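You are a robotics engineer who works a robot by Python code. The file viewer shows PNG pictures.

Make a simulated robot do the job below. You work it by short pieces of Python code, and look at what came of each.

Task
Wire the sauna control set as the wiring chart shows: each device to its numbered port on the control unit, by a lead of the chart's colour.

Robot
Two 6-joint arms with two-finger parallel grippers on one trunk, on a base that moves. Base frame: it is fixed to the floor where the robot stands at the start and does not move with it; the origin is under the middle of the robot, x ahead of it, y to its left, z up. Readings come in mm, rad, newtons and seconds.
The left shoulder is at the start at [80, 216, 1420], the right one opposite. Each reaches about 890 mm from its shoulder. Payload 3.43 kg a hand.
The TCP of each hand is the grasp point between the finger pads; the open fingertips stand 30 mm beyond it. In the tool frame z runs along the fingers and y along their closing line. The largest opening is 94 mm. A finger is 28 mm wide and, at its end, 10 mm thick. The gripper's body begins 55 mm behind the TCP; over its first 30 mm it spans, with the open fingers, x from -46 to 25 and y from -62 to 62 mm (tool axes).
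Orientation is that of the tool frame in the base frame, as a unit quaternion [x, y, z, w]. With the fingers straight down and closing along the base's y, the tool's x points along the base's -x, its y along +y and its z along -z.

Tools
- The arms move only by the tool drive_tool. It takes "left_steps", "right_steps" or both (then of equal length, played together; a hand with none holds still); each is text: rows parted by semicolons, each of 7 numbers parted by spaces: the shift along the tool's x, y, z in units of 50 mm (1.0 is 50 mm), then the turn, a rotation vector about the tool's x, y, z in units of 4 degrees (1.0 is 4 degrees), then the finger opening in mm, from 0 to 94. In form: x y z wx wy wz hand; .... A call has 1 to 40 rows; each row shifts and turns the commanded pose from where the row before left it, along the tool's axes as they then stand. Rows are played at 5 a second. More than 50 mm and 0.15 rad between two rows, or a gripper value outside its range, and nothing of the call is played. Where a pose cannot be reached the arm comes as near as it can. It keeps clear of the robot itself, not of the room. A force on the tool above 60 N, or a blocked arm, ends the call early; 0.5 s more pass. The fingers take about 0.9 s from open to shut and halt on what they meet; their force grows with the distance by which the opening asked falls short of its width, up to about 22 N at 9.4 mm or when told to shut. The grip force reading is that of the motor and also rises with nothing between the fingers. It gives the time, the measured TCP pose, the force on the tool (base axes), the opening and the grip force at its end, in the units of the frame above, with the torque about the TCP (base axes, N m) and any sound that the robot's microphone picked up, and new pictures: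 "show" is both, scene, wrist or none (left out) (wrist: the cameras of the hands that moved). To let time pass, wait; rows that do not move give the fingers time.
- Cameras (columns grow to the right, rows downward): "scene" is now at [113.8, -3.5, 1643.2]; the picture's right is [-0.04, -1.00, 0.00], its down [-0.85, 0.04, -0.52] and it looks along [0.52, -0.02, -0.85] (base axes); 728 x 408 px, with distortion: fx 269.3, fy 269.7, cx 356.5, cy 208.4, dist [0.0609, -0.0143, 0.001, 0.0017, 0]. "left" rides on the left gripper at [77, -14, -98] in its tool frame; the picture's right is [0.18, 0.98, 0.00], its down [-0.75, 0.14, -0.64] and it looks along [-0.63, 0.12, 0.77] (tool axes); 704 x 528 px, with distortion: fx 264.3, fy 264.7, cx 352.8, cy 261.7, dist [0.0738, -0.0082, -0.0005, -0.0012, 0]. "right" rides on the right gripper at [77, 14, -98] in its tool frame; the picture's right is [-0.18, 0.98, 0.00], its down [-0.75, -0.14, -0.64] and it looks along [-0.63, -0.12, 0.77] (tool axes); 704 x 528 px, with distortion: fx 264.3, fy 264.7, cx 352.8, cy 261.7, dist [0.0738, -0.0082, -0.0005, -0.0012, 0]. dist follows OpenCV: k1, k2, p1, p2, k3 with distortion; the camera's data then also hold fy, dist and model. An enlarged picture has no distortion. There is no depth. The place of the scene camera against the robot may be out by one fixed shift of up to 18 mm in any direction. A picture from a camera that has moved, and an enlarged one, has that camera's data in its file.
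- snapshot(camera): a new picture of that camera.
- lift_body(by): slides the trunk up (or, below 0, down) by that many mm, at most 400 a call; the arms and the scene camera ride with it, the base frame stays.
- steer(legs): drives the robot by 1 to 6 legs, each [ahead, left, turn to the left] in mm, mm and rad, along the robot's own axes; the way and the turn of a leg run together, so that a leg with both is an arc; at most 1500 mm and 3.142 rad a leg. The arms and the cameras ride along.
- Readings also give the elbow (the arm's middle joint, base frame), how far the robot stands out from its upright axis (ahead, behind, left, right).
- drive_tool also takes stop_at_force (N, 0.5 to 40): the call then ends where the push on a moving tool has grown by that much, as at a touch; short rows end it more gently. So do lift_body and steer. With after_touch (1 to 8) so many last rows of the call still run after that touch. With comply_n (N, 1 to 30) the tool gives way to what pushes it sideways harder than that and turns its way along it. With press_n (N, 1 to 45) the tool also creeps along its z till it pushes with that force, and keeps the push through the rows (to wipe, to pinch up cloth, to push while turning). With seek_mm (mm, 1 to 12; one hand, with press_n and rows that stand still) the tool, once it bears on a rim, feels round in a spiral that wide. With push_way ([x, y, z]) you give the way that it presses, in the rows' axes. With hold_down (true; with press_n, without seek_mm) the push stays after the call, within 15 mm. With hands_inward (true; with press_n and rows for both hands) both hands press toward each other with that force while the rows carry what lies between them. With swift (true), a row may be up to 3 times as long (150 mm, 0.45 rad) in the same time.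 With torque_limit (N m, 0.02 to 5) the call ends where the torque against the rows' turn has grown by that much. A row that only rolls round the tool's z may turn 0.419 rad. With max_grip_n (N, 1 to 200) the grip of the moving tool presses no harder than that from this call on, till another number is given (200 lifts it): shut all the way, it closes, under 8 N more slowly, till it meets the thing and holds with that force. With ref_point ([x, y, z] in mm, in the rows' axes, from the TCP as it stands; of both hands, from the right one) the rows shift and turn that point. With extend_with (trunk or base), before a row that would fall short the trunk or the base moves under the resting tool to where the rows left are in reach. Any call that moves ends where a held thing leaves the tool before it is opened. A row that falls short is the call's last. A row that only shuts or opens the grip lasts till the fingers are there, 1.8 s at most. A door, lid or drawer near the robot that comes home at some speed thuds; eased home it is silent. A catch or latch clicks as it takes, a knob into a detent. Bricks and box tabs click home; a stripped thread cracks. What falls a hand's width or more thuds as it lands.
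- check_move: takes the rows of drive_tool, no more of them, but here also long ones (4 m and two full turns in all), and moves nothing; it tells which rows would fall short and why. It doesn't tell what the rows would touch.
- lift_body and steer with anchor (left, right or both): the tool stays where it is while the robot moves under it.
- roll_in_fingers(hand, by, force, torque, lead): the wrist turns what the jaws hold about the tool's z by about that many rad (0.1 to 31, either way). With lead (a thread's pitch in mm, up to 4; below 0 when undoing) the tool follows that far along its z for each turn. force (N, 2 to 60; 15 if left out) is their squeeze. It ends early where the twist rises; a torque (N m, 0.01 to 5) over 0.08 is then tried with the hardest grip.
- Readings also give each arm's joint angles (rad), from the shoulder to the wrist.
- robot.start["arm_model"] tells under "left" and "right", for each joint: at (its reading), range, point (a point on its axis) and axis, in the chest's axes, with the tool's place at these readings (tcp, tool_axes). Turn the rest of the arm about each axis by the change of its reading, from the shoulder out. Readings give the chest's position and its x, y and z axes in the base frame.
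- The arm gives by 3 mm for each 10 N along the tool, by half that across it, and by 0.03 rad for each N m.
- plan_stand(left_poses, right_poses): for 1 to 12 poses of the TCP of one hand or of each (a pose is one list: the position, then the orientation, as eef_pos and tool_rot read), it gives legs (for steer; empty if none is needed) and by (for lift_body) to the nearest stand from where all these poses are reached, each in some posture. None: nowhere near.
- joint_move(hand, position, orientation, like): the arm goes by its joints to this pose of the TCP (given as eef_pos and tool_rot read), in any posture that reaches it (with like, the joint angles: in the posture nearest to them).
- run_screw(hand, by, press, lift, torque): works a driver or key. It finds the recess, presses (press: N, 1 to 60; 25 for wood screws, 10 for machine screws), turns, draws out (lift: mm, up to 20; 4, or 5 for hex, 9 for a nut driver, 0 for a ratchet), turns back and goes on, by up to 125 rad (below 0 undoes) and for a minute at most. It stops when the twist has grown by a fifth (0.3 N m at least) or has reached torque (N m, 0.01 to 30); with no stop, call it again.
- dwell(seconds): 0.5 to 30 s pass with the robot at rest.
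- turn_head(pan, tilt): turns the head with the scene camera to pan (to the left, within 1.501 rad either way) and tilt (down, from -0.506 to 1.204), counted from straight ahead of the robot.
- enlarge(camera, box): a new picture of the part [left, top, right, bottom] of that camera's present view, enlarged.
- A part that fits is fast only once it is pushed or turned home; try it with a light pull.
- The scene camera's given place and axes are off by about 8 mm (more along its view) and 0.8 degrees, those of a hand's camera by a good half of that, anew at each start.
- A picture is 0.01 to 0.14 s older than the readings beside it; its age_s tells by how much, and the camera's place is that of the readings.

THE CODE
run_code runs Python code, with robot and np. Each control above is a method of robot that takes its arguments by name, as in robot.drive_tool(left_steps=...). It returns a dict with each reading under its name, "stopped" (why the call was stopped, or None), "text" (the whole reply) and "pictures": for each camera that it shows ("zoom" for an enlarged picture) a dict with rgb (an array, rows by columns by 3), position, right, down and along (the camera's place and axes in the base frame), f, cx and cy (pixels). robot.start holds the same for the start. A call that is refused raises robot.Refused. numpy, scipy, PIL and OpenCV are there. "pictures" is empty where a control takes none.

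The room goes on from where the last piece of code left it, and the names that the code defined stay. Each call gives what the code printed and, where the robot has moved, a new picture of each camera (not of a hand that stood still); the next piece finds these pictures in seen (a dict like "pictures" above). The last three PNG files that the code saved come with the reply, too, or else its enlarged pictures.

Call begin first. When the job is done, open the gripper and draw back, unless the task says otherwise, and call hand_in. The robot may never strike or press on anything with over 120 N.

Request:
begin()

```text
The code runs in /workdir/runs/start0.
clock: 0.0
left_eef_pos: [546.4, 344.0, 999.5]
left_tool_rot: [0.0, 1.0, -0.001, 0.0]
left_wrist_force: [0.5, -0.2, 0.2]
left_wrist_torque: [-0.02, -0.01, -0.03]
left_width: 94.3
left_gripper_force: 0.1
left_joint angles: [0.269, 0.414, 0.0, 1.597, 0.0, -2.011, -0.269]
left_elbow: [250.2, 262.1, 1103.6]
right_eef_pos: [599.9, -214.0, 999.2]
right_tool_rot: [0.0, 1.0, 0.0, 0.0]
right_wrist_force: [-0.2, -0.2, -0.4]
right_wrist_torque: [0.01, -0.01, 0.04]
right_width: 94.1
right_gripper_force: 0.0
right_joint angles: [-0.003, 0.517, 0.0, 1.429, 0.0, -1.946, 0.003]
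right_elbow: [292.6, -214.7, 1121.3]
trunk travel left (down, up): [-751.0, 89.0]
robot x, y, heading: [-1.9, 1.7, -0.001]
stands out: [646.0, 333.0, 406.0, 304.0]
chest position: [0.4, 0.2, 1419.7]
chest axes: [[1.0, 0.0, -0.0003], [0.0, 1.0, 0.0], [0.0003, 0.0, 1.0]]
head pan, tilt: [-0.042, 1.018]
at 0 s; pictures: scene, right, left
```

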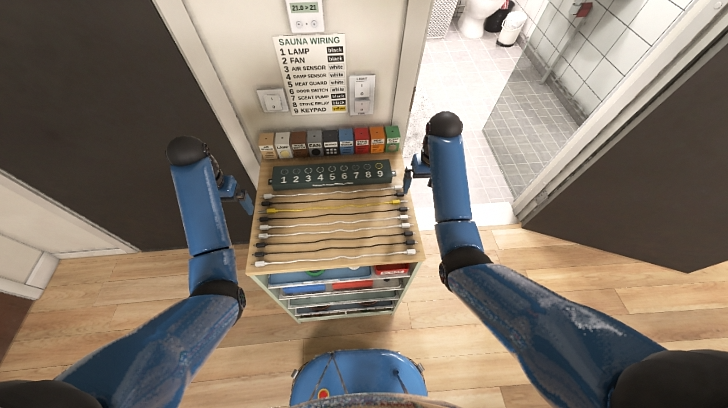

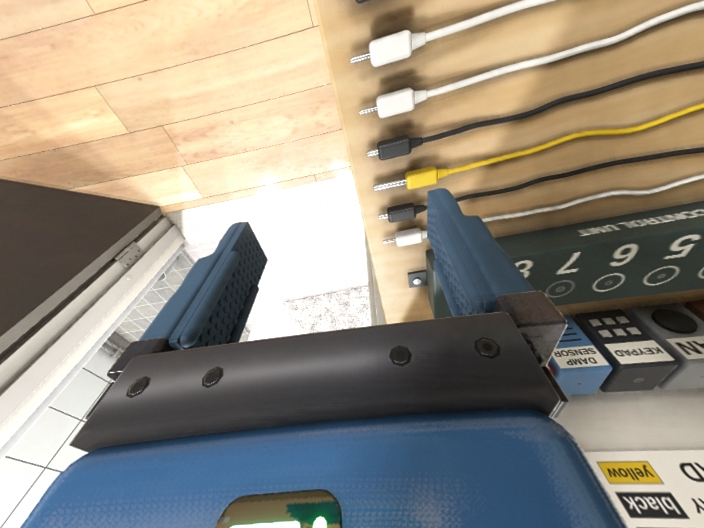

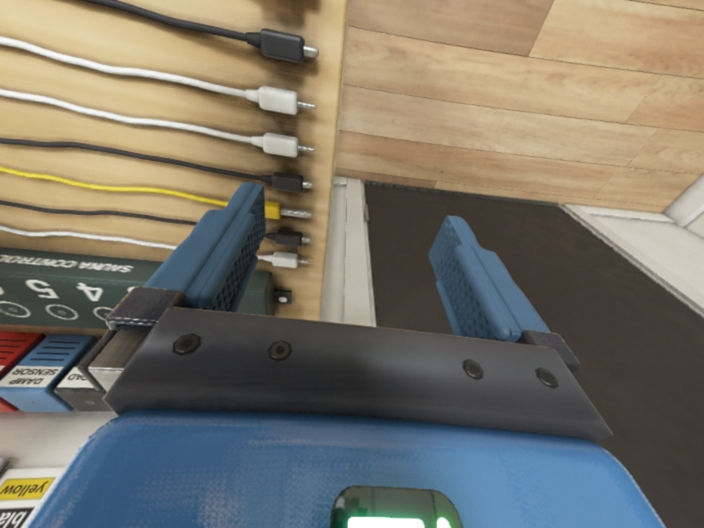

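```python
from PIL import Image
import cv2
print(robot.start.keys())
print(robot.start['arm_model'])
def sv(p,name):
    Image.fromarray(p['rgb']).save(name)
r=robot.enlarge(camera='scene',box=[255,25,385,125]); sv(r['pictures']['zoom'],'a.png'); print({k:v for k,v in r['pictures']['zoom'].items() if k!='rgb'}, r['pictures']['zoom']['rgb'].shape)
r=robot.enlarge(camera='scene',box=[250,115,410,200]); sv(r['pictures']['zoom'],'b.png')
r=robot.enlarge(camera='scene',box=[240,175,430,280]); sv(r['pictures']['zoom'],'c.png')
print(r['text'])
```

```text
dict_keys(['stopped', 'text', 'clock', 'left_eef_pos', 'left_tool_rot', 'left_wrist_force', 'left_wrist_torque', 'left_width', 'left_gripper_force', 'left_joint angles', 'left_elbow', 'right_eef_pos', 'right_tool_rot', 'right_wrist_force', 'right_wrist_torque', 'right_width', 'right_gripper_force', 'right_joint angles', 'right_elbow', 'trunk travel left (down, up)', 'robot x, y, heading', 'stands out', 'chest position', 'chest axes', 'head pan, tilt', 'pictures', 'arm_model'])
{'left': {'at': [0.26791, 0.41417, 0.0, 1.59628, 0.0, -2.0101, -0.26791], 'range': [[-1.8675, 1.8675], [-1.15192, 2.16421], [0.0, 0.0], [0.03491, 2.56563], [-2.86234, 2.86234], [-2.00713, 2.00713], [-3.00197, 3.00197]], 'point': [[79.6, 215.6, 102.1], [79.6, 215.6, 0.2], [121.8, 227.2, -99.3], [253.0, 263.2, -316.6], [356.9, 291.7, -306.8], [545.3, 343.4, -214.9], [545.3, 343.4, -284.9]], 'axis': [[-0.0003, 0.0, 1.0], [0.2648, -0.9643, 0.0], [0.0, 0.0, 0.0], [0.2648, -0.9643, 0.0], [-0.8725, -0.2396, -0.4259], [0.2648, -0.9643, 0.0], [-0.0007, -0.0002, 1.0]], 'slides': [False, False, False, False, False, False, False], 'tcp': [545.4, 343.5, -419.9], 'tool_axes': [[-1.0, 0.0, -0.0007], [0.0, 1.0, 0.0002], [0.0007, 0.0002, -1.0]]}, 'right': {'at': [-0.00279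, 0.51574, 0.0, 1.43012, 0.0, -1.94587, 0.00279], 'range': [[-1.8675, 1.8675], [-1.15192, 2.16421], [0.0, 0.0], [0.03491, 2.56563], [-2.86234, 2.86234], [-2.00713, 2.00713], [-3.00197, 3.00197]], 'point': [[79.6, -215.7, 102.1], [79.6, -215.7, 0.2], [133.3, -215.5, -94.3], [290.6, -215.1, -296.8], [398.7, -214.8, -293.9], [599.7, -214.2, -214.8], [599.7, -214.2, -284.8]], 'axis': [[0.0003, 0.0, -1.0], [0.0027, -1.0, 0.0], [0.0, 0.0, 0.0], [0.0027, -1.0, 0.0], [0.9304, 0.0025, 0.3666], [0.0027, -1.0, 0.0], [0.0003, 0.0, -1.0]], 'slides': [False, False, False, False, False, False, False], 'tcp': [599.7, -214.2, -419.8], 'tool_axes': [[-1.0, 0.0001, -0.0003], [0.0001, 1.0, 0.0], [0.0003, 0.0, -1.0]]}}
{'position': array([ 113.8,   -3.5, 1643.2]), 'right': array([-0.0419, -0.9991,  0.    ]), 'down': array([-0.8506,  0.0357, -0.5246]), 'along': array([ 0.5241, -0.022 , -0.8514]), 'f': 1138.9, 'cx': 516.5, 'cy': 757.0, 'age_s': 0.045} (409, 728, 3)
3.86 times; it has an f, cx and cy of its own
at 0 s; pictures: a.png, b.png, c.png
```

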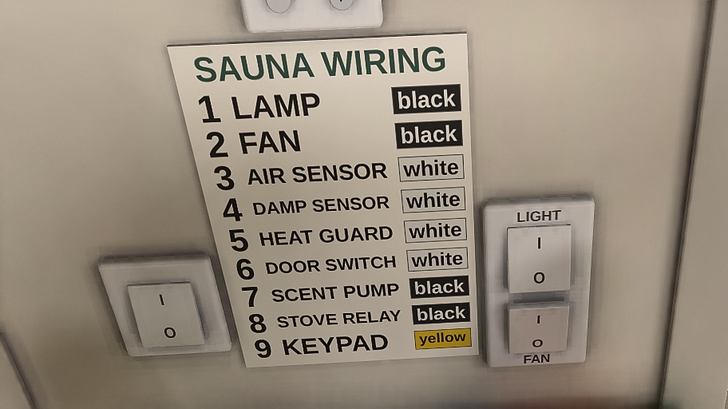

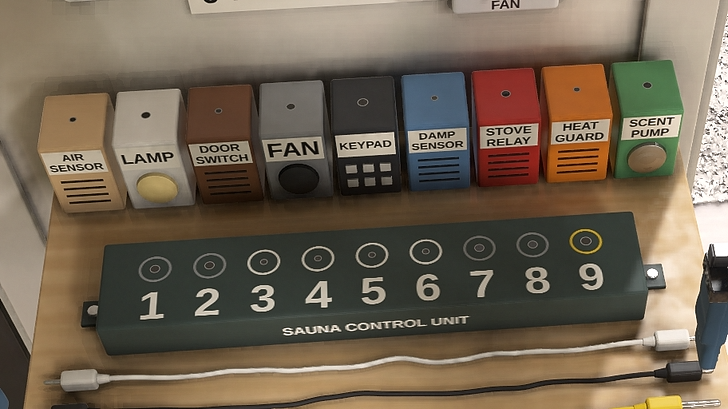

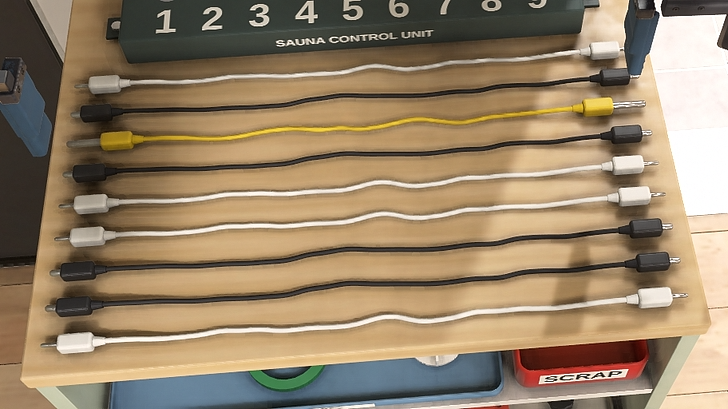

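```python
r=robot.enlarge(camera='scene',box=[245,185,300,275]); sv(r['pictures']['zoom'],'a.png'); print(r['text'])
r=robot.enlarge(camera='right',box=[320,0,500,260]); sv(r['pictures']['zoom'],'b.png')
r=robot.enlarge(camera='left',box=[200,10,380,280]); sv(r['pictures']['zoom'],'c.png')
print(r['text'])
```

```text
4.57 times; it has an f, cx and cy of its own
2.05 times; it has an f, cx and cy of its own
at 0 s; pictures: a.png, b.png, c.png
```

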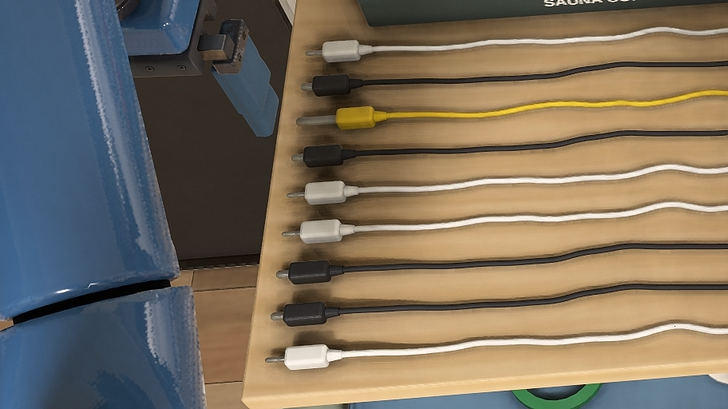

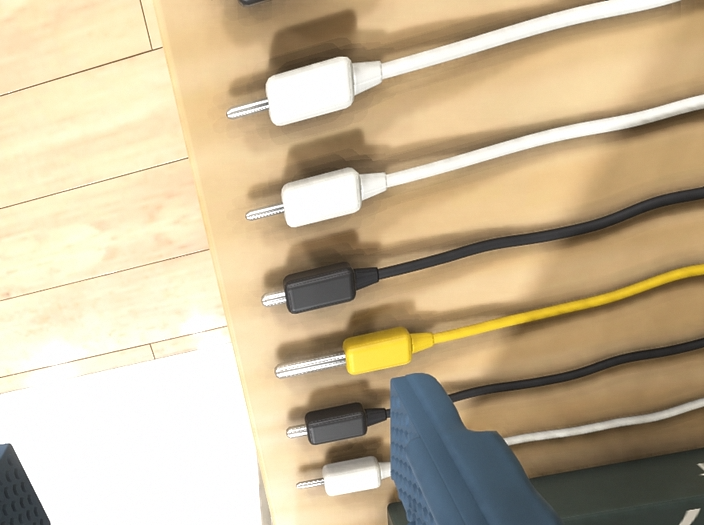

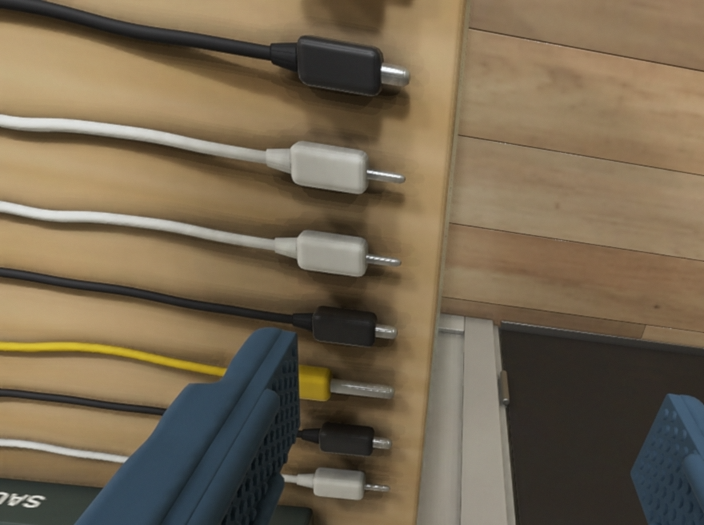

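```python
from scipy.spatial.transform import Rotation as Rot
np.set_printoptions(precision=2,suppress=True,linewidth=150)
P0=robot.start['pictures']
for k in P0: print(k,{a:b for a,b in P0[k].items() if a!='rgb'})
def camK(p):
    fx=p['f']; fy=p.get('fy',fx)
    K=np.array([[fx,0,p['cx']],[0,fy,p['cy']],[0,0,1.]])
    d=np.array(p.get('dist',[0,0,0,0,0]),float)
    return K,d
def camR(p):
    R=np.array([p['right'],p['down'],p['along']],float).T
    U,S,Vt=np.linalg.svd(R); return U@Vt
def ray(p,uv):
    K,d=camK(p)
    x=cv2.undistortPointsIter(np.array([[uv]],float),K,d,None,None,(cv2.TERM_CRITERIA_COUNT|cv2.TERM_CRITERIA_EPS,50,1e-9))[0,0]
    v=camR(p)@np.array([x[0],x[1],1.]); return np.array(p['position'],float),v/np.linalg.norm(v)
def proj(p,X):
    K,d=camK(p); X=np.atleast_2d(X).astype(float)
    Xc=(X-np.array(p['position']))@camR(p)
    return cv2.projectPoints(Xc,np.zeros(3),np.zeros(3),K,d)[0][:,0]
def tri(obs):
    A=np.zeros((3,3));b=np.zeros(3);rs=[]
    for p,uv in obs:
        o,v=ray(p,uv);M=np.eye(3)-np.outer(v,v);A+=M;b+=M@o;rs.append((o,M))
    X=np.linalg.solve(A,b);return X,[round(float(np.linalg.norm(M@(X-o))),1) for o,M in rs]
def onz(p,uv,z):
    o,v=ray(p,uv);return o+v*(z-o[2])/v[2]
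S,L,R_=P0['scene'],P0['left'],P0['right']
print('yellow R',tri([(S,(402,203)),(R_,(422,178))]))
print('white5 L',tri([(S,(264,227)),(L,(281,146))]))
print('white6 L',tri([(S,(263,236)),(L,(279,100))]))
print('port5',tri([(S,(332,169)),(L,(13,311)),(R_,(661,276))]))
```

```text
scene {'position': array([ 113.8,   -3.5, 1643.2]), 'right': array([-0.04, -1.  ,  0.  ]), 'down': array([-0.85,  0.04, -0.52]), 'along': array([ 0.52, -0.02, -0.85]), 'f': 269.3, 'cx': 356.5, 'cy': 208.4, 'fy': 269.7, 'dist': array([ 0.06, -0.01,  0.  ,  0.  ,  0.  ]), 'model': 'radial', 'age_s': 0.045}
right {'position': array([ 522.4, -200.1, 1096.8]), 'right': array([ 0.19,  0.98, -0.  ]), 'down': array([ 0.75, -0.14,  0.64]), 'along': array([ 0.63, -0.12, -0.77]), 'f': 264.3, 'cx': 352.8, 'cy': 261.7, 'fy': 264.7, 'dist': array([ 0.07, -0.01, -0.  , -0.  ,  0.  ]), 'model': 'radial', 'age_s': 0.032}
left {'position': array([ 469.1,  328.3, 1097.5]), 'right': array([-0.18,  0.98,  0.  ]), 'down': array([0.75, 0.14, 0.64]), 'along': array([ 0.63,  0.12, -0.77]), 'f': 264.3, 'cx': 352.8, 'cy': 261.7, 'fy': 264.7, 'dist': array([ 0.07, -0.01, -0.  , -0.  ,  0.  ]), 'model': 'radial', 'age_s': 0.018}
yellow R (array([ 599.53, -169.15,  900.26]), [12.5, 12.5])
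white5 L (array([547.87, 282.51, 851.79]), [5.3, 5.3])
white6 L (array([515.25, 281.09, 849.77]), [4.9, 4.9])
port5 (array([741.36,  48.39, 908.6 ]), [11.3, 6.1, 8.0])
at 0 s; pictures: none, as the robot has not moved
```

```python
import pickle, time
ST={'last':robot.start}
def upd(r):
    if 'left_eef_pos' in r: ST['last']=r
    return r
def pose(h,r=None):
    r=r or ST['last']
    return np.array(r[h+'_eef_pos'],float),Rot.from_quat(r[h+'_tool_rot']).as_matrix()
W={'left':94,'right':94}
def rows_for(p0,R0,way,w,step=40,rs=0.12,n=None):
    rows=[]
    for (p1,R1) in way:
        rv=Rot.from_matrix(R0.T@R1).as_rotvec()
        k=n or max(1,int(np.ceil(max(np.linalg.norm(p1-p0)/step,np.linalg.norm(rv)/rs)-1e-9)))
        R=R0.copy()
        for i in range(k):
            d=R.T@(p1-p0)/k/50; ww=np.degrees(rv/k)/4
            rows.append(list(d)+list(ww)+[w]); R=R@Rot.from_rotvec(rv/k).as_matrix()
        p0,R0=p1,R1
    return rows
def txt(rows): return '; '.join(' '.join('%.5f'%v for v in r) for r in rows)
def brief(r,h):
    print(h,'pos',np.array(r[h+'_eef_pos']),'F',np.array(r[h+'_wrist_force']),'w',r[h+'_width'],'gf',r[h+'_gripper_force'],'q',np.array(r[h+'_joint angles']),'t',r['clock'],'stop',r['stopped'])
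def move(h,p=None,R=None,w=None,step=40,rs=0.12,via=(),hold=0,quiet=False,**kw):
    p0,R0=pose(h)
    p=p0 if p is None else np.array(p,float); R=R0 if R is None else R
    if w is not None: W[h]=w
    rows=rows_for(p0,R0,[(np.array(a,float),b) for a,b in via]+[(p,R)],W[h],step,rs)+[[0]*6+[W[h]]]*hold
    while rows:
        r=upd(robot.drive_tool(**{h+'_steps':txt(rows[:40])},**kw)); rows=rows[40:]
        if r['stopped']: break
    p1,R1=pose(h)
    if not quiet:
        brief(r,h); print('   err',p1-p,np.degrees(Rot.from_matrix(R1@R.T).as_rotvec()))
    return r
def Rx(a): return Rot.from_euler('x',a,degrees=True).as_matrix()
def Ry(a): return Rot.from_euler('y',a,degrees=True).as_matrix()
def Rz(a): return Rot.from_euler('z',a,degrees=True).as_matrix()
RD=np.diag([-1.,1,-1])
AM=robot.start['arm_model']
def fk(h,q,chest=None,full=False):
    m=AM[h]; chest=np.array(ST['last']['chest position']) if chest is None else chest
    R=np.eye(3);t=np.zeros(3);pts=[]
    for i in range(7):
        pt=np.array(m['point'][i]);pts.append(R@pt+t+chest)
        if i==2: continue
        a=np.array(m['axis'][i]);a=a/np.linalg.norm(a)
        Ri=Rot.from_rotvec(a*(q[i]-m['at'][i])).as_matrix()
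        t=t+R@(pt-Ri@pt);R=R@Ri
    p=R@np.array(m['tcp'])+t+chest;Rt=R@np.array(m['tool_axes']).T
    return (p,Rt,pts) if full else (p,Rt)
from scipy.optimize import least_squares
def ik(h,p,R,q0=None,chest=None):
    q0=np.array(ST['last'][h+'_joint angles'] if q0 is None else q0,float); idx=[0,1,3,4,5,6]
    rg=np.array(AM[h]['range'])[idx]
    def f(x):
        q=np.zeros(7);q[idx]=x;a,b=fk(h,q,chest)
        return np.r_[a-p,200*Rot.from_matrix(b@R.T).as_rotvec()]
    s=least_squares(f,np.clip(q0[idx],rg[:,0]+1e-3,rg[:,1]-1e-3),bounds=(rg[:,0],rg[:,1]))
    q=np.zeros(7);q[idx]=s.x;return q,np.linalg.norm(s.fun)
VIEWS={'left':[],'right':[]}
def snap(h,name=None):
    r=robot.snapshot(camera=h); p=r['pictures'][h]
    if h!='scene':
        p['tcp'],p['Rt']=pose(h); p['hand']=h
    if name: sv(p,name)
    return p
print(repr(robot.start['right_eef_pos']),repr(robot.start['left_tool_rot']), repr(L['right'].tolist()))
r=move('right',[600,-60,1030],RD)
p=snap('right');VIEWS['right'].append(p)
print(r['text'])
```

```text
[599.9, -214.0, 999.2] [0.0, 1.0, -0.001, 0.0] [-0.1846, 0.9828, 0.0009]
right pos [ 598.9  -61.5 1029.5] F [-0.4  0.3 -0.1] w 94.1 gf 0.0 q [-0.29  0.6   0.    1.38 -0.   -1.98  0.29] t 1.4 stop None
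   err [-1.1 -1.5 -0.5] [-0.11  0.    0.  ]
clock: 1.4
left_eef_pos: [546.7, 344.0, 999.1]
left_tool_rot: [0.0, 1.0, -0.001, 0.0]
left_wrist_force: [-0.8, -0.8, 0.2]
left_wrist_torque: [-0.03, 0.04, 0.01]
left_width: 94.3
left_gripper_force: 0.0
left_joint angles: [0.267, 0.415, 0.0, 1.593, 0.0, -2.009, -0.267]
left_elbow: [250.2, 262.1, 1103.6]
right_eef_pos: [598.9, -61.5, 1029.5]
right_tool_rot: [0.0, 1.0, -0.001, 0.0]
right_wrist_force: [-0.4, 0.3, -0.1]
right_wrist_torque: [0.02, 0.01, 0.01]
right_width: 94.1
right_gripper_force: 0.0
right_joint angles: [-0.288, 0.6, 0.0, 1.382, -0.002, -1.983, 0.29]
right_elbow: [305.2, -146.2, 1140.2]
right joints allow a turn about the tool's z of: [2.618, -3.142]
trunk travel left (down, up): [-751.0, 89.0]
robot x, y, heading: [-1.9, 1.7, -0.001]
stands out: [648.0, 333.0, 405.0, 304.0]
chest position: [0.5, 0.1, 1419.7]
chest axes: [[1.0, 0.0, -0.0003], [0.0, 1.0, 0.0001], [0.0003, -0.0001, 1.0]]
head pan, tilt: [-0.042, 1.018]
at 1 s; pictures: scene, right
```

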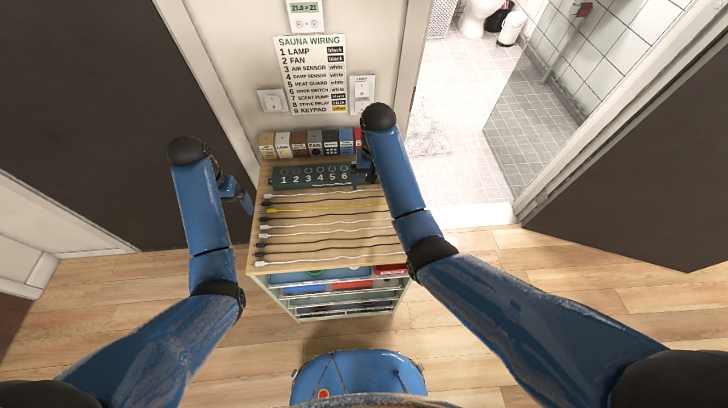

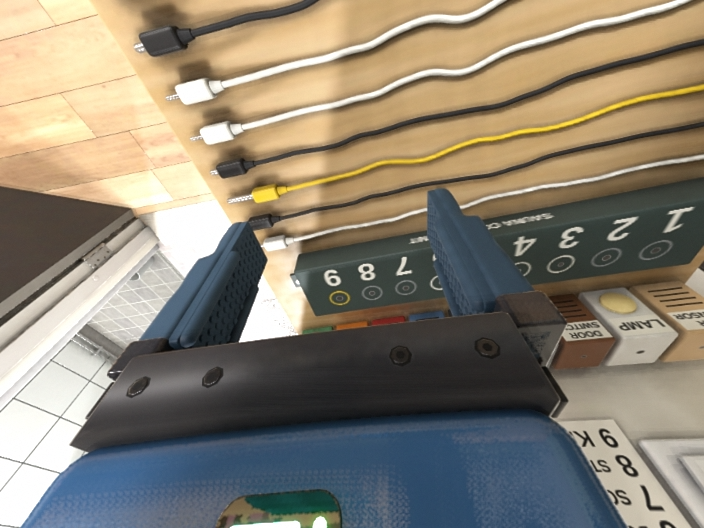

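```python
for h in ('left','right'):
    P0[h]['tcp'],P0[h]['Rt']=pose(h,robot.start);P0[h]['hand']=h
V1=VIEWS['right'][0]
print('yellow R',tri([(V1,(264,193)),(R_,(422,178))]))
print('white5 R',tri([(V1,(216,133)),(R_,(395,103))]))
print('white6 R',tri([(V1,(193,92)),(R_,(391,49))]))
print('port7',tri([(V1,(405,288)),(R_,(560,288))]))
print('port3',tri([(V1,(561,264)),(L,(108,313))]))
print('port9',tri([(V1,(339,298)),(S,(379,165))]))
print('lamp hole',tri([(V1,(636,352)),(S,(282,138))]))
print('chart 9',tri([(V1,(606,437)),(S,(298,110))]))
print('port1',tri([(V1,(656,250)),(S,(284,172))]))
for uv in [(246,275),(425,260),(262,160),(401,150)]: print(onz(S,uv,845))
```

```text
yellow R (array([ 625.67, -158.22,  870.77]), [0.2, 0.2])
white5 R (array([ 566.19, -176.87,  869.39]), [0.1, 0.1])
white6 R (array([ 536.  , -177.5 ,  871.72]), [0.1, 0.1])
port7 (array([764.09, -25.99, 895.73]), [1.0, 1.0])
port3 (array([734.21, 125.88, 915.41]), [2.4, 2.4])
port9 (array([ 727.63, -103.54,  930.57]), [4.1, 4.1])
lamp hole (array([875.15, 236.3 , 931.92]), [7.5, 7.5])
chart 9 (array([ 922.8 ,  169.06, 1007.91]), [1.3, 1.3])
port1 (array([748.99, 229.12, 890.93]), [7.2, 7.2])
[385.85 316.17 845.  ]
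[ 409.28 -227.93  845.  ]
[840.94 333.45 845.  ]
[ 871.34 -213.16  845.  ]
at 1 s; pictures: none, as the robot has not moved
```

```python
def Rpick(h,tilt=45,yaw=0):
    s=1 if h=='left' else -1; t=np.radians(tilt)
    z=np.array([0,s*np.sin(t),-np.cos(t)]);x=np.array([0,s*np.cos(t),np.sin(t)])
    return Rz(yaw)@np.array([x,np.cross(z,x),z]).T
def Rins(phi=45,yaw=0):
    return Rz(yaw)@Ry(-phi)@RD
print(Rins())
def margin(h,q):
    rg=np.array(AM[h]['range']);i=[0,1,3,4,5,6]
    return min((q-rg[:,0])[i].min(),(rg[:,1]-q)[i].min())
q0={'left':robot.start['left_joint angles'],'right':robot.start['right_joint angles']}
for dx,dz in [(0,-100),(0,-200),(60,-60),(100,0),(100,-60),(100,-120)]:
    ch=np.array([dx,0,1420+dz]);print('---',dx,dz)
    for h,y in (('left',275),('right',-165)):
        for nm,p,R in [('pickN',[440,y,885],Rpick(h)),('pickF',[690,y,885],Rpick(h)),('port',[740,60,930],Rins()),('dev',[845,0 if h=='left' else 100,975],Rins()),('devhi',[845,y,1040],Rins())]:
            q,e=ik(h,np.array(p),R,q0[h],ch);print(h,nm,q,round(e,1),round(margin(h,q),2))
```

```text
[[-0.71  0.    0.71]
 [ 0.    1.    0.  ]
 [-0.71  0.   -0.71]]
--- 0 -100
left pickN [-0.23  0.06  0.    1.85 -0.84 -1.97 -1.66] 0.0 0.04
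left pickF [-0.14  0.95  0.    0.4  -0.78 -1.51 -1.31] 0.0 0.36
left port [-0.29  0.55  0.    1.27 -0.23 -1.07  0.32] 0.0 0.93
left dev [-0.33  1.17  0.    0.22 -0.38 -0.66  0.55] 2.4 0.18
left devhi [ 0.1   0.91  0.    0.96  0.08 -1.09 -0.1 ] 0.0 0.92
right pickN [-0.5   0.11  0.    1.75 -0.83 -2.01 -1.43] 27.7 0.0
right pickF [-0.31  1.04  0.    0.22 -0.74 -1.51 -1.14] 13.7 0.18
right port [-0.49  0.71  0.    0.99 -0.4  -1.02  0.58] 0.0 0.96
right dev [-0.46  1.17  0.    0.22 -0.48 -0.64  0.71] 35.0 0.18
right devhi [-0.08  0.91  0.    0.97 -0.06 -1.09  0.09] 0.0 0.92
--- 0 -200
left pickN [-0.23  0.08  0.    2.09 -0.96 -2.01 -1.89] 30.0 0.0
left pickF [-0.14  0.85  0.    0.9  -0.8  -1.8  -1.6 ] 0.0 0.21
left port [-0.29  0.63  0.    1.46 -0.21 -1.33  0.26] 0.0 0.68
left dev [-0.33  1.09  0.    0.7  -0.27 -1.05  0.38] 0.0 0.66
left devhi [ 0.1   1.02  0.    1.06  0.07 -1.3  -0.09] 0.0 0.71
right pickN [-0.51  0.1   0.    2.01 -0.99 -2.01 -1.68] 65.6 0.0
right pickF [-0.31  0.98  0.    0.64 -0.77 -1.83 -1.39] 0.0 0.18
right port [-0.49  0.77  0.    1.21 -0.36 -1.27  0.47] 0.0 0.74
right dev [-0.47  1.32  0.    0.22 -0.43 -0.81  0.63] 15.9 0.18
right devhi [-0.08  1.02  0.    1.07 -0.06 -1.3   0.07] 0.0 0.71
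--- 60 -60
left pickN [-0.28 -0.12  0.    1.91 -0.81 -1.92 -1.54] 0.0 0.08
left pickF [-0.15  0.63  0.    0.88 -0.78 -1.63 -1.41] 0.0 0.38
left port [-0.33  0.37  0.    1.45 -0.26 -1.07  0.37] 0.0 0.94
left dev [-0.37  0.78  0.    0.88 -0.32 -0.94  0.46] 0.0 0.85
left devhi [ 0.11  0.67  0.    1.28  0.08 -1.17 -0.11] 0.0 0.83
right pickN [-0.57 -0.04  0.    1.81 -0.77 -2.01 -1.29] 25.0 0.0
right pickF [-0.34  0.77  0.    0.61 -0.73 -1.67 -1.19] 0.0 0.34
right port [-0.54  0.52  0.    1.2  -0.43 -1.05  0.63] 0.0 0.95
right dev [-0.51  1.11  0.    0.22 -0.57 -0.69  0.84] 2.2 0.18
right devhi [-0.09  0.67  0.    1.29 -0.07 -1.17  0.09] 0.0 0.83
--- 100 0
left pickN [-0.32 -0.22  0.    1.82 -0.76 -1.81 -1.36] 0.0 0.19
left pickF [-0.17  0.52  0.    0.87 -0.77 -1.56 -1.33] 0.0 0.45
left port [-0.36  0.25  0.    1.43 -0.31 -0.95  0.44] 0.0 1.06
left dev [-0.39  0.64  0.    0.95 -0.36 -0.88  0.52] 0.0 0.92
left devhi [ 0.11  0.51  0.    1.37  0.09 -1.1  -0.12] 0.0 0.9
right pickN [-0.64 -0.09  0.    1.69 -0.68 -2.01 -1.11] 6.1 0.0
right pickF [-0.37  0.67  0.    0.6  -0.72 -1.6  -1.1 ] 0.0 0.4
right port [-0.59  0.42  0.    1.18 -0.5  -0.96  0.74] 0.0 1.04
right dev [-0.55  0.89  0.    0.47 -0.57 -0.74  0.85] 0.0 0.43
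right devhi [-0.1   0.51  0.    1.37 -0.08 -1.1   0.1 ] 0.0 0.9
--- 100 -60
left pickN [-0.32 -0.22  0.    2.01 -0.81 -1.95 -1.5 ] 0.0 0.06
left pickF [-0.17  0.48  0.    1.13 -0.78 -1.72 -1.48] 0.0 0.29
left port [-0.36  0.26  0.    1.6  -0.28 -1.12  0.38] 0.0 0.88
left dev [-0.39  0.64  0.    1.14 -0.32 -1.06  0.45] 0.0 0.95
left devhi [ 0.11  0.56  0.    1.48  0.08 -1.26 -0.11] 0.0 0.74
right pickN [-0.63 -0.16  0.    1.92 -0.74 -2.01 -1.24] 34.3 0.0
right pickF [-0.37  0.58  0.    0.95 -0.75 -1.8  -1.28] 0.0 0.21
right port [-0.59  0.42  0.    1.37 -0.45 -1.13  0.64] 0.0 0.88
right dev [-0.55  0.82  0.    0.81 -0.46 -0.97  0.68] 0.0 0.78
right devhi [-0.1   0.56  0.    1.49 -0.07 -1.26  0.09] 0.0 0.74
--- 100 -120
left pickN [-0.31 -0.22  0.    2.18 -0.86 -2.01 -1.65] 12.4 0.0
left pickF [-0.17  0.48  0.    1.32 -0.81 -1.85 -1.62] 0.0 0.16
left port [-0.36  0.3   0.    1.73 -0.26 -1.29  0.33] 0.0 0.71
left dev [-0.39  0.67  0.    1.27 -0.29 -1.21  0.39] 0.0 0.8
left devhi [ 0.11  0.63  0.    1.56  0.08 -1.41 -0.09] 0.0 0.6
right pickN [-0.62 -0.19  0.    2.11 -0.82 -2.01 -1.38] 59.4 0.0
right pickF [-0.37  0.57  0.    1.16 -0.79 -1.94 -1.42] 0.0 0.06
right port [-0.59  0.45  0.    1.51 -0.42 -1.29  0.56] 0.0 0.72
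right dev [-0.55  0.82  0.    0.98 -0.42 -1.14  0.59] 0.0 0.87
right devhi [-0.1   0.63  0.    1.56 -0.07 -1.41  0.08] 0.0 0.59
at 1 s; pictures: none, as the robot has not moved
```

```python
r=upd(robot.steer(legs=[[90,55,0]]));print(r['text'])
```

```text
clock: 3.2
left_eef_pos: [635.3, 400.1, 1000.9]
left_tool_rot: [-0.001, 1.0, -0.001, 0.001]
left_wrist_force: [-0.5, 0.0, -0.7]
left_wrist_torque: [0.0, 0.0, -0.02]
left_width: 94.3
left_gripper_force: 0.1
left_joint angles: [0.267, 0.414, 0.0, 1.595, 0.0, -2.011, -0.267]
left_elbow: [343.9, 317.9, 1104.3]
right_eef_pos: [689.0, -6.8, 1030.2]
right_tool_rot: [-0.001, 1.0, 0.0, 0.0]
right_wrist_force: [0.4, 0.8, 0.6]
right_wrist_torque: [0.0, 0.01, 0.02]
right_width: 94.1
right_gripper_force: 0.0
right_joint angles: [-0.288, 0.599, 0.0, 1.384, 0.0, -1.983, 0.288]
right_elbow: [395.3, -95.5, 1141.3]
trunk travel left (down, up): [-751.0, 89.0]
robot x, y, heading: [91.4, 58.6, -0.0]
stands out: [645.0, 396.0, 405.0, 358.0]
chest position: [89.3, 55.2, 1420.7]
chest axes: [[1.0, 0.0019, 0.0012], [-0.0019, 1.0, 0.0006], [-0.0012, -0.0006, 1.0]]
head pan, tilt: [-0.042, 1.018]
at 3 s; pictures: scene, right, left
```

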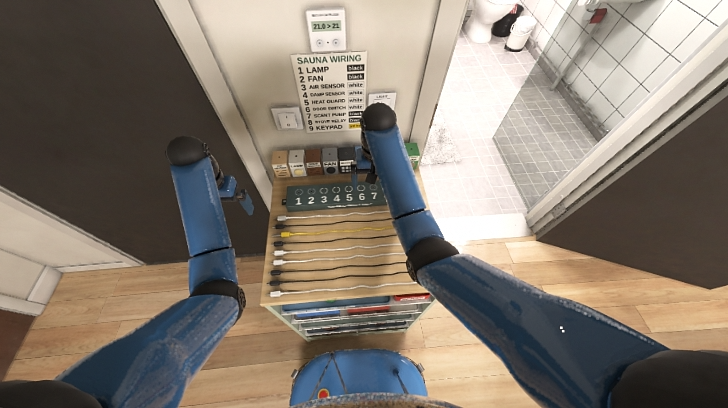

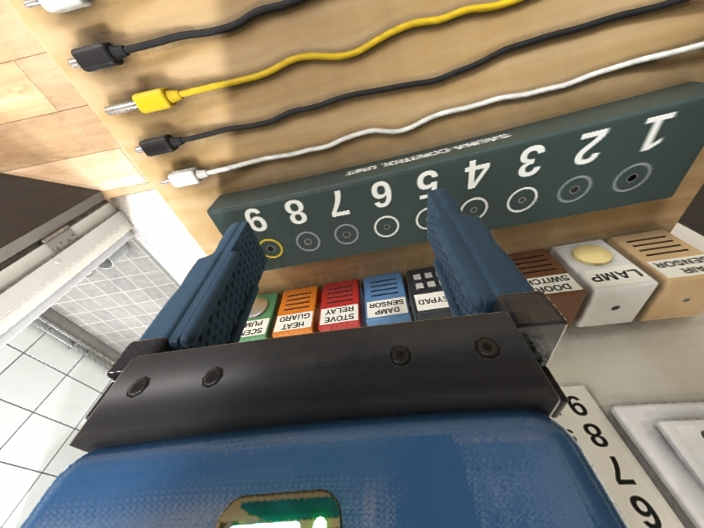

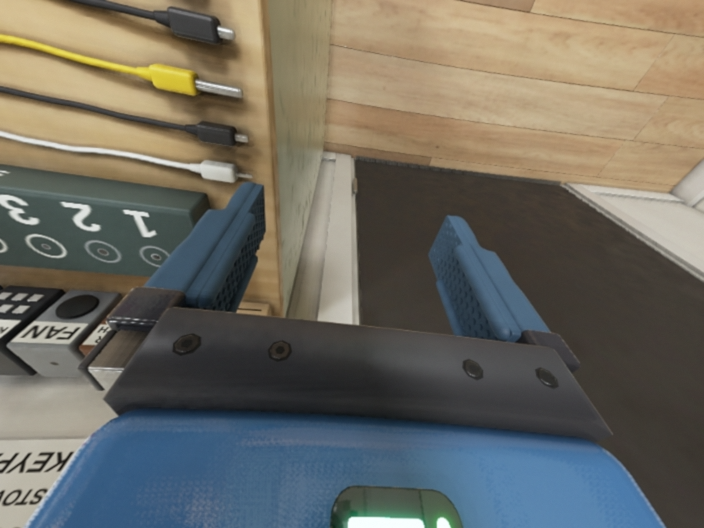

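```python
VIEWS={'left':[],'right':[]}
def survey(h,poses):
    for p,R in poses:
        q,e=ik(h,np.array(p,float),R)
        if e>3 or margin(h,q)<0.01: print('skip',p,q,e); continue
        r=move(h,p,R,hold=2)
        if r['stopped']: return
        VIEWS[h].append(snap(h))
def sheet(ps,name,cols=2):
    ims=[p['rgb'] if isinstance(p,dict) else p for p in ps]
    while len(ims)%cols: ims.append(np.zeros_like(ims[0]))
    Image.fromarray(np.vstack([np.hstack(ims[i:i+cols]) for i in range(0,len(ims),cols)])).save(name)
survey('right',[([790,-40,1020],RD),([790,90,1020],Rins(10)),([780,60,1030],Rins(35)),([770,60,1030],Rins(15,40)),([780,-90,1030],Rpick('right',30)),([780,-130,1020],Rpick('right',45))])
sheet(VIEWS['right'],'a.png')
```

```text
right pos [ 790.4  -38.5 1018.2] F [0.5 0.6 0. ] w 94.1 gf 0.0 q [-0.19  0.93  0.    0.73  0.   -1.66  0.19] t 4.5 stop None
   err [ 0.4  1.5 -1.8] [0.   0.   0.11]
right pos [ 790.9   90.8 1020.2] F [-0.6  0.2 -0.2] w 94.1 gf 0.1 q [-0.4   0.95  0.    0.68 -0.07 -1.48  0.41] t 6.0 stop None
   err [0.9 0.8 0.2] [-0.01  0.02  0.11]
right pos [ 778.    58.1 1031.7] F [-0.7 -0.9  0.5] w 94.1 gf 0.1 q [-0.42  0.56  0.    1.34 -0.25 -1.34  0.41] t 8.2 stop None
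   err [-2.  -1.9  1.7] [-0.12  0.09 -0.4 ]
right pos [ 769.9   60.7 1029.5] F [0.4 0.1 0. ] w 94.1 gf 0.1 q [-0.32  0.74  0.    1.1   0.1  -1.6  -0.36] t 10.3 stop None
   err [-0.1  0.7 -0.5] [0.15 0.   0.14]
right pos [ 782.1  -91.4 1030.3] F [ 0.1  0.4 -0.8] w 94.1 gf 0.1 q [-0.27  0.94  0.    0.66 -0.51 -1.73 -1.35] t 12.7 stop None
   err [ 2.1 -1.4  0.3] [-0.08 -0.04  0.18]
right pos [ 778.1 -130.2 1020.5] F [ 0.  -0.4 -0.2] w 94.1 gf 0.1 q [-0.28  0.99  0.    0.42 -0.75 -1.65 -1.26] t 13.8 stop None
   err [-1.9 -0.2  0.5] [-0.08  0.21  0.09]
at 14 s; pictures: scene, right, a.png
```

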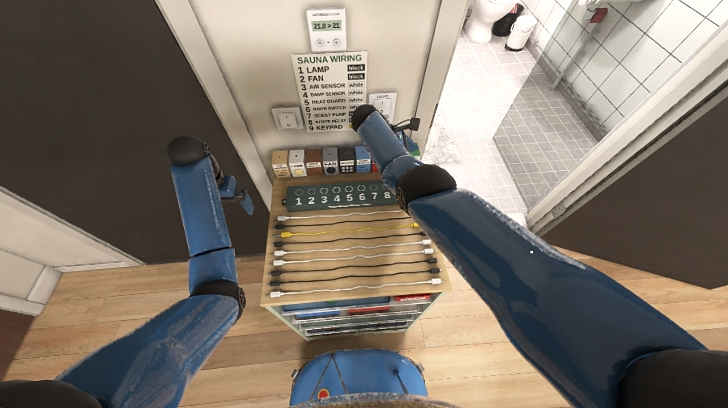

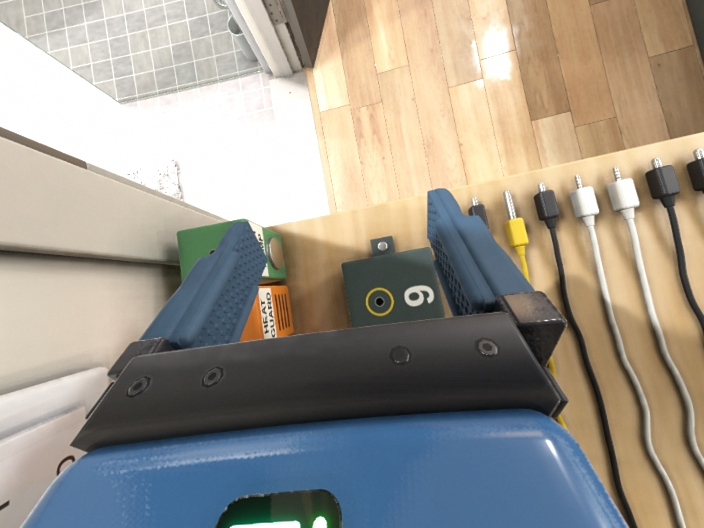

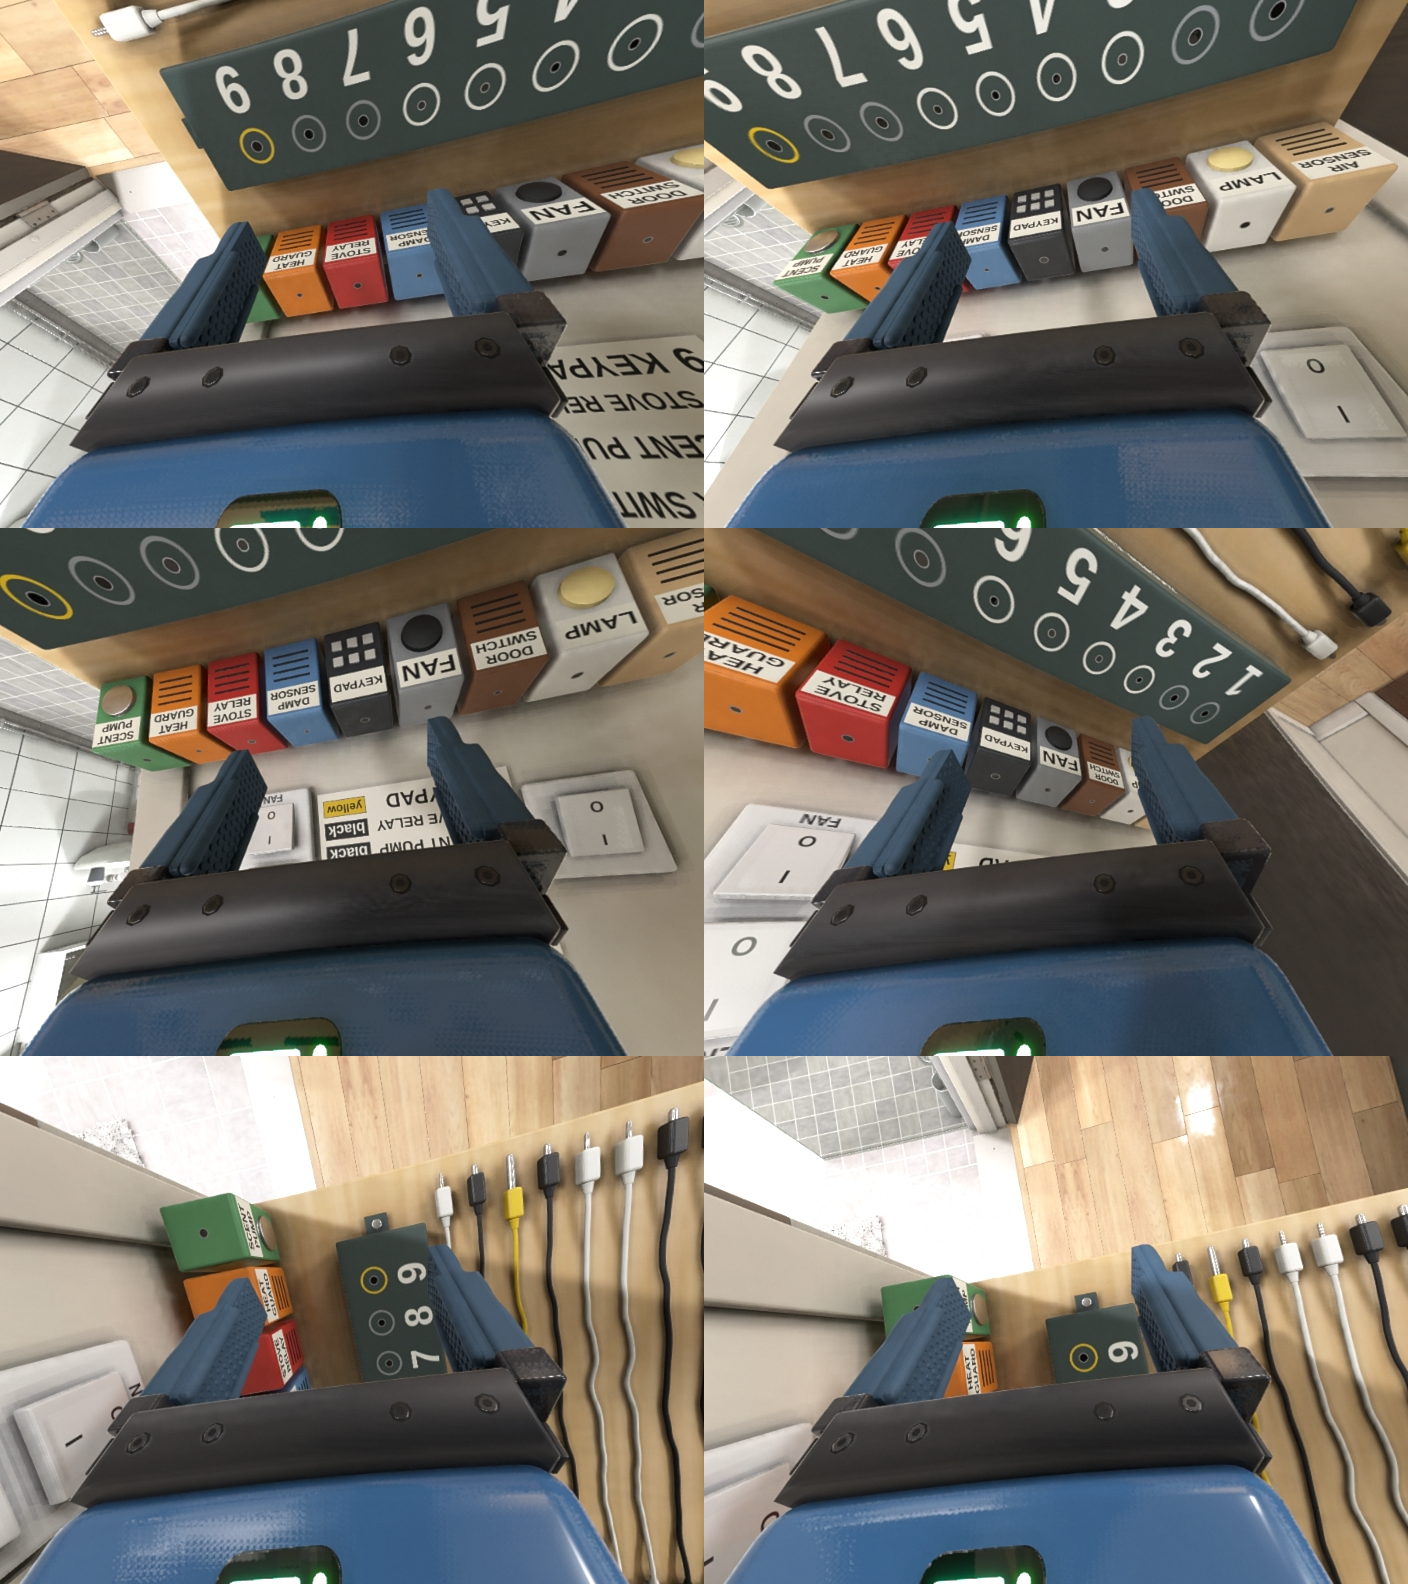

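```python
survey('right',[([780,0,1030],Rpick('right',20)),([760,20,1030],Rins(15,-35)),([700,40,1000],Rins(15))])
move('right',[640,-290,1020],Rins(15))
survey('left',[([790,150,1020],RD),([790,20,1020],Rins(10)),([780,50,1030],Rins(35)),([770,50,1030],Rins(15,-40)),([780,200,1030],Rpick('left',30)),([780,240,1020],Rpick('left',45)),([780,110,1030],Rpick('left',20)),([760,90,1030],Rins(15,35)),([700,70,1000],Rins(15))])
move('left',[640,400,1020],Rins(15))
sheet(VIEWS['right'][6:]+VIEWS['left'][:3],'a.png');sheet(VIEWS['left'][3:],'b.png')
```

```text
right pos [ 781.7    2.6 1030. ] F [-0.1 -0.2 -0.3] w 94.1 gf 0.1 q [-0.36  1.08  0.    0.43 -0.33 -1.62 -1.2 ] t 15.3 stop None
   err [1.7 2.6 0. ] [ 0.05 -0.47 -0.33]
right pos [ 760.9   19.9 1029.6] F [ 0.4  0.1 -0.1] w 94.1 gf 0.0 q [-0.36  0.73  0.    1.12 -0.21 -1.71  0.93] t 19.5 stop None
   err [ 0.9 -0.1 -0.4] [0.12 0.4  0.27]
right pos [ 699.2   40.1 1000.6] F [-0.6 -0.3 -0.3] w 94.1 gf 0.0 q [-0.4   0.49  0.    1.45 -0.1  -1.7   0.38] t 21.6 stop None
   err [-0.8  0.1  0.6] [ 0.01 -0.17 -0.11]
right pos [ 638.2 -291.1 1017.8] F [-1.   0.  -0.6] w 94.1 gf 0.1 q [ 0.31  0.3   0.    1.81  0.08 -1.86 -0.27] t 24.0 stop None
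   err [-1.8 -1.1 -2.2] [ 0.01 -0.17 -0.11]
left pos [ 790.1  149.2 1022.4] F [ 0.1 -0.2  0.7] w 94.3 gf 0.1 q [-0.2   0.92  0.    0.75  0.   -1.68  0.2 ] t 26.5 stop None
   err [ 0.1 -0.8  2.4] [-0.11  0.    0.11]
left pos [ 789.7   20.  1018.9] F [0.  0.  0.3] w 94.3 gf 0.0 q [-0.41  0.95  0.    0.67 -0.07 -1.47  0.41] t 28.0 stop None
   err [-0.3  0.  -1.1] [ 0.25  0.24 -0.21]
left pos [ 779.3   50.  1029.6] F [-0.3 -1.1  0.1] w 94.3 gf 0.1 q [-0.43  0.56  0.    1.33 -0.25 -1.33  0.42] t 30.1 stop None
   err [-0.7  0.  -0.4] [-0.07 -0.17  0.22]
left pos [ 769.5   50.1 1030.8] F [0.7 0.2 0.1] w 94.3 gf 0.0 q [-0.33  0.74  0.    1.1   0.09 -1.6  -0.36] t 32.2 stop None
   err [-0.5  0.1  0.8] [ 0.06 -0.06  0.03]
left pos [ 779.4  200.4 1029.1] F [ 0.3  0.5 -0.7] w 94.3 gf 0.1 q [-0.28  0.94  0.    0.65 -0.5  -1.73 -1.34] t 34.7 stop None
   err [-0.6  0.4 -0.9] [-0.34  0.29  0.16]
left pos [ 780.2  239.9 1020.2] F [-0.4 -0.1 -0.1] w 94.3 gf 0.1 q [-0.29  1.02  0.    0.36 -0.75 -1.63 -1.24] t 35.9 stop None
   err [ 0.2 -0.1  0.2] [ 0.   -0.16 -0.24]
left pos [ 780.1  110.6 1029.5] F [ 0.9 -0.2  1. ] w 94.3 gf 0.1 q [-0.37  1.07  0.    0.43 -0.33 -1.63 -1.2 ] t 37.3 stop None
   err [ 0.1  0.6 -0.5] [ 0.28 -0.27  0.12]
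left pos [ 759.5   88.6 1030. ] F [-0.2 -0.2 -0.2] w 94.3 gf 0.0 q [-0.38  0.74  0.    1.11 -0.22 -1.7   0.94] t 41.5 stop None
   err [-0.5 -1.4  0. ] [ 0.3   0.16 -0.1 ]
left pos [701.4  71.3 999.3] F [ 0.4 -0.1  0. ] w 94.3 gf 0.1 q [-0.4   0.5   0.    1.43 -0.1  -1.69  0.38] t 43.2 stop None
   err [ 1.4  1.3 -0.7] [-0.14 -0.17  0.21]
left pos [ 641.2  401.2 1020.7] F [0.9 0.1 0.7] w 94.3 gf 0.0 q [ 0.3   0.31  0.    1.8   0.08 -1.87 -0.27] t 45.5 stop None
   err [1.2 1.2 0.7] [-0.18  0.18 -0.37]
at 45 s; pictures: scene, right, left, a.png, b.png
```

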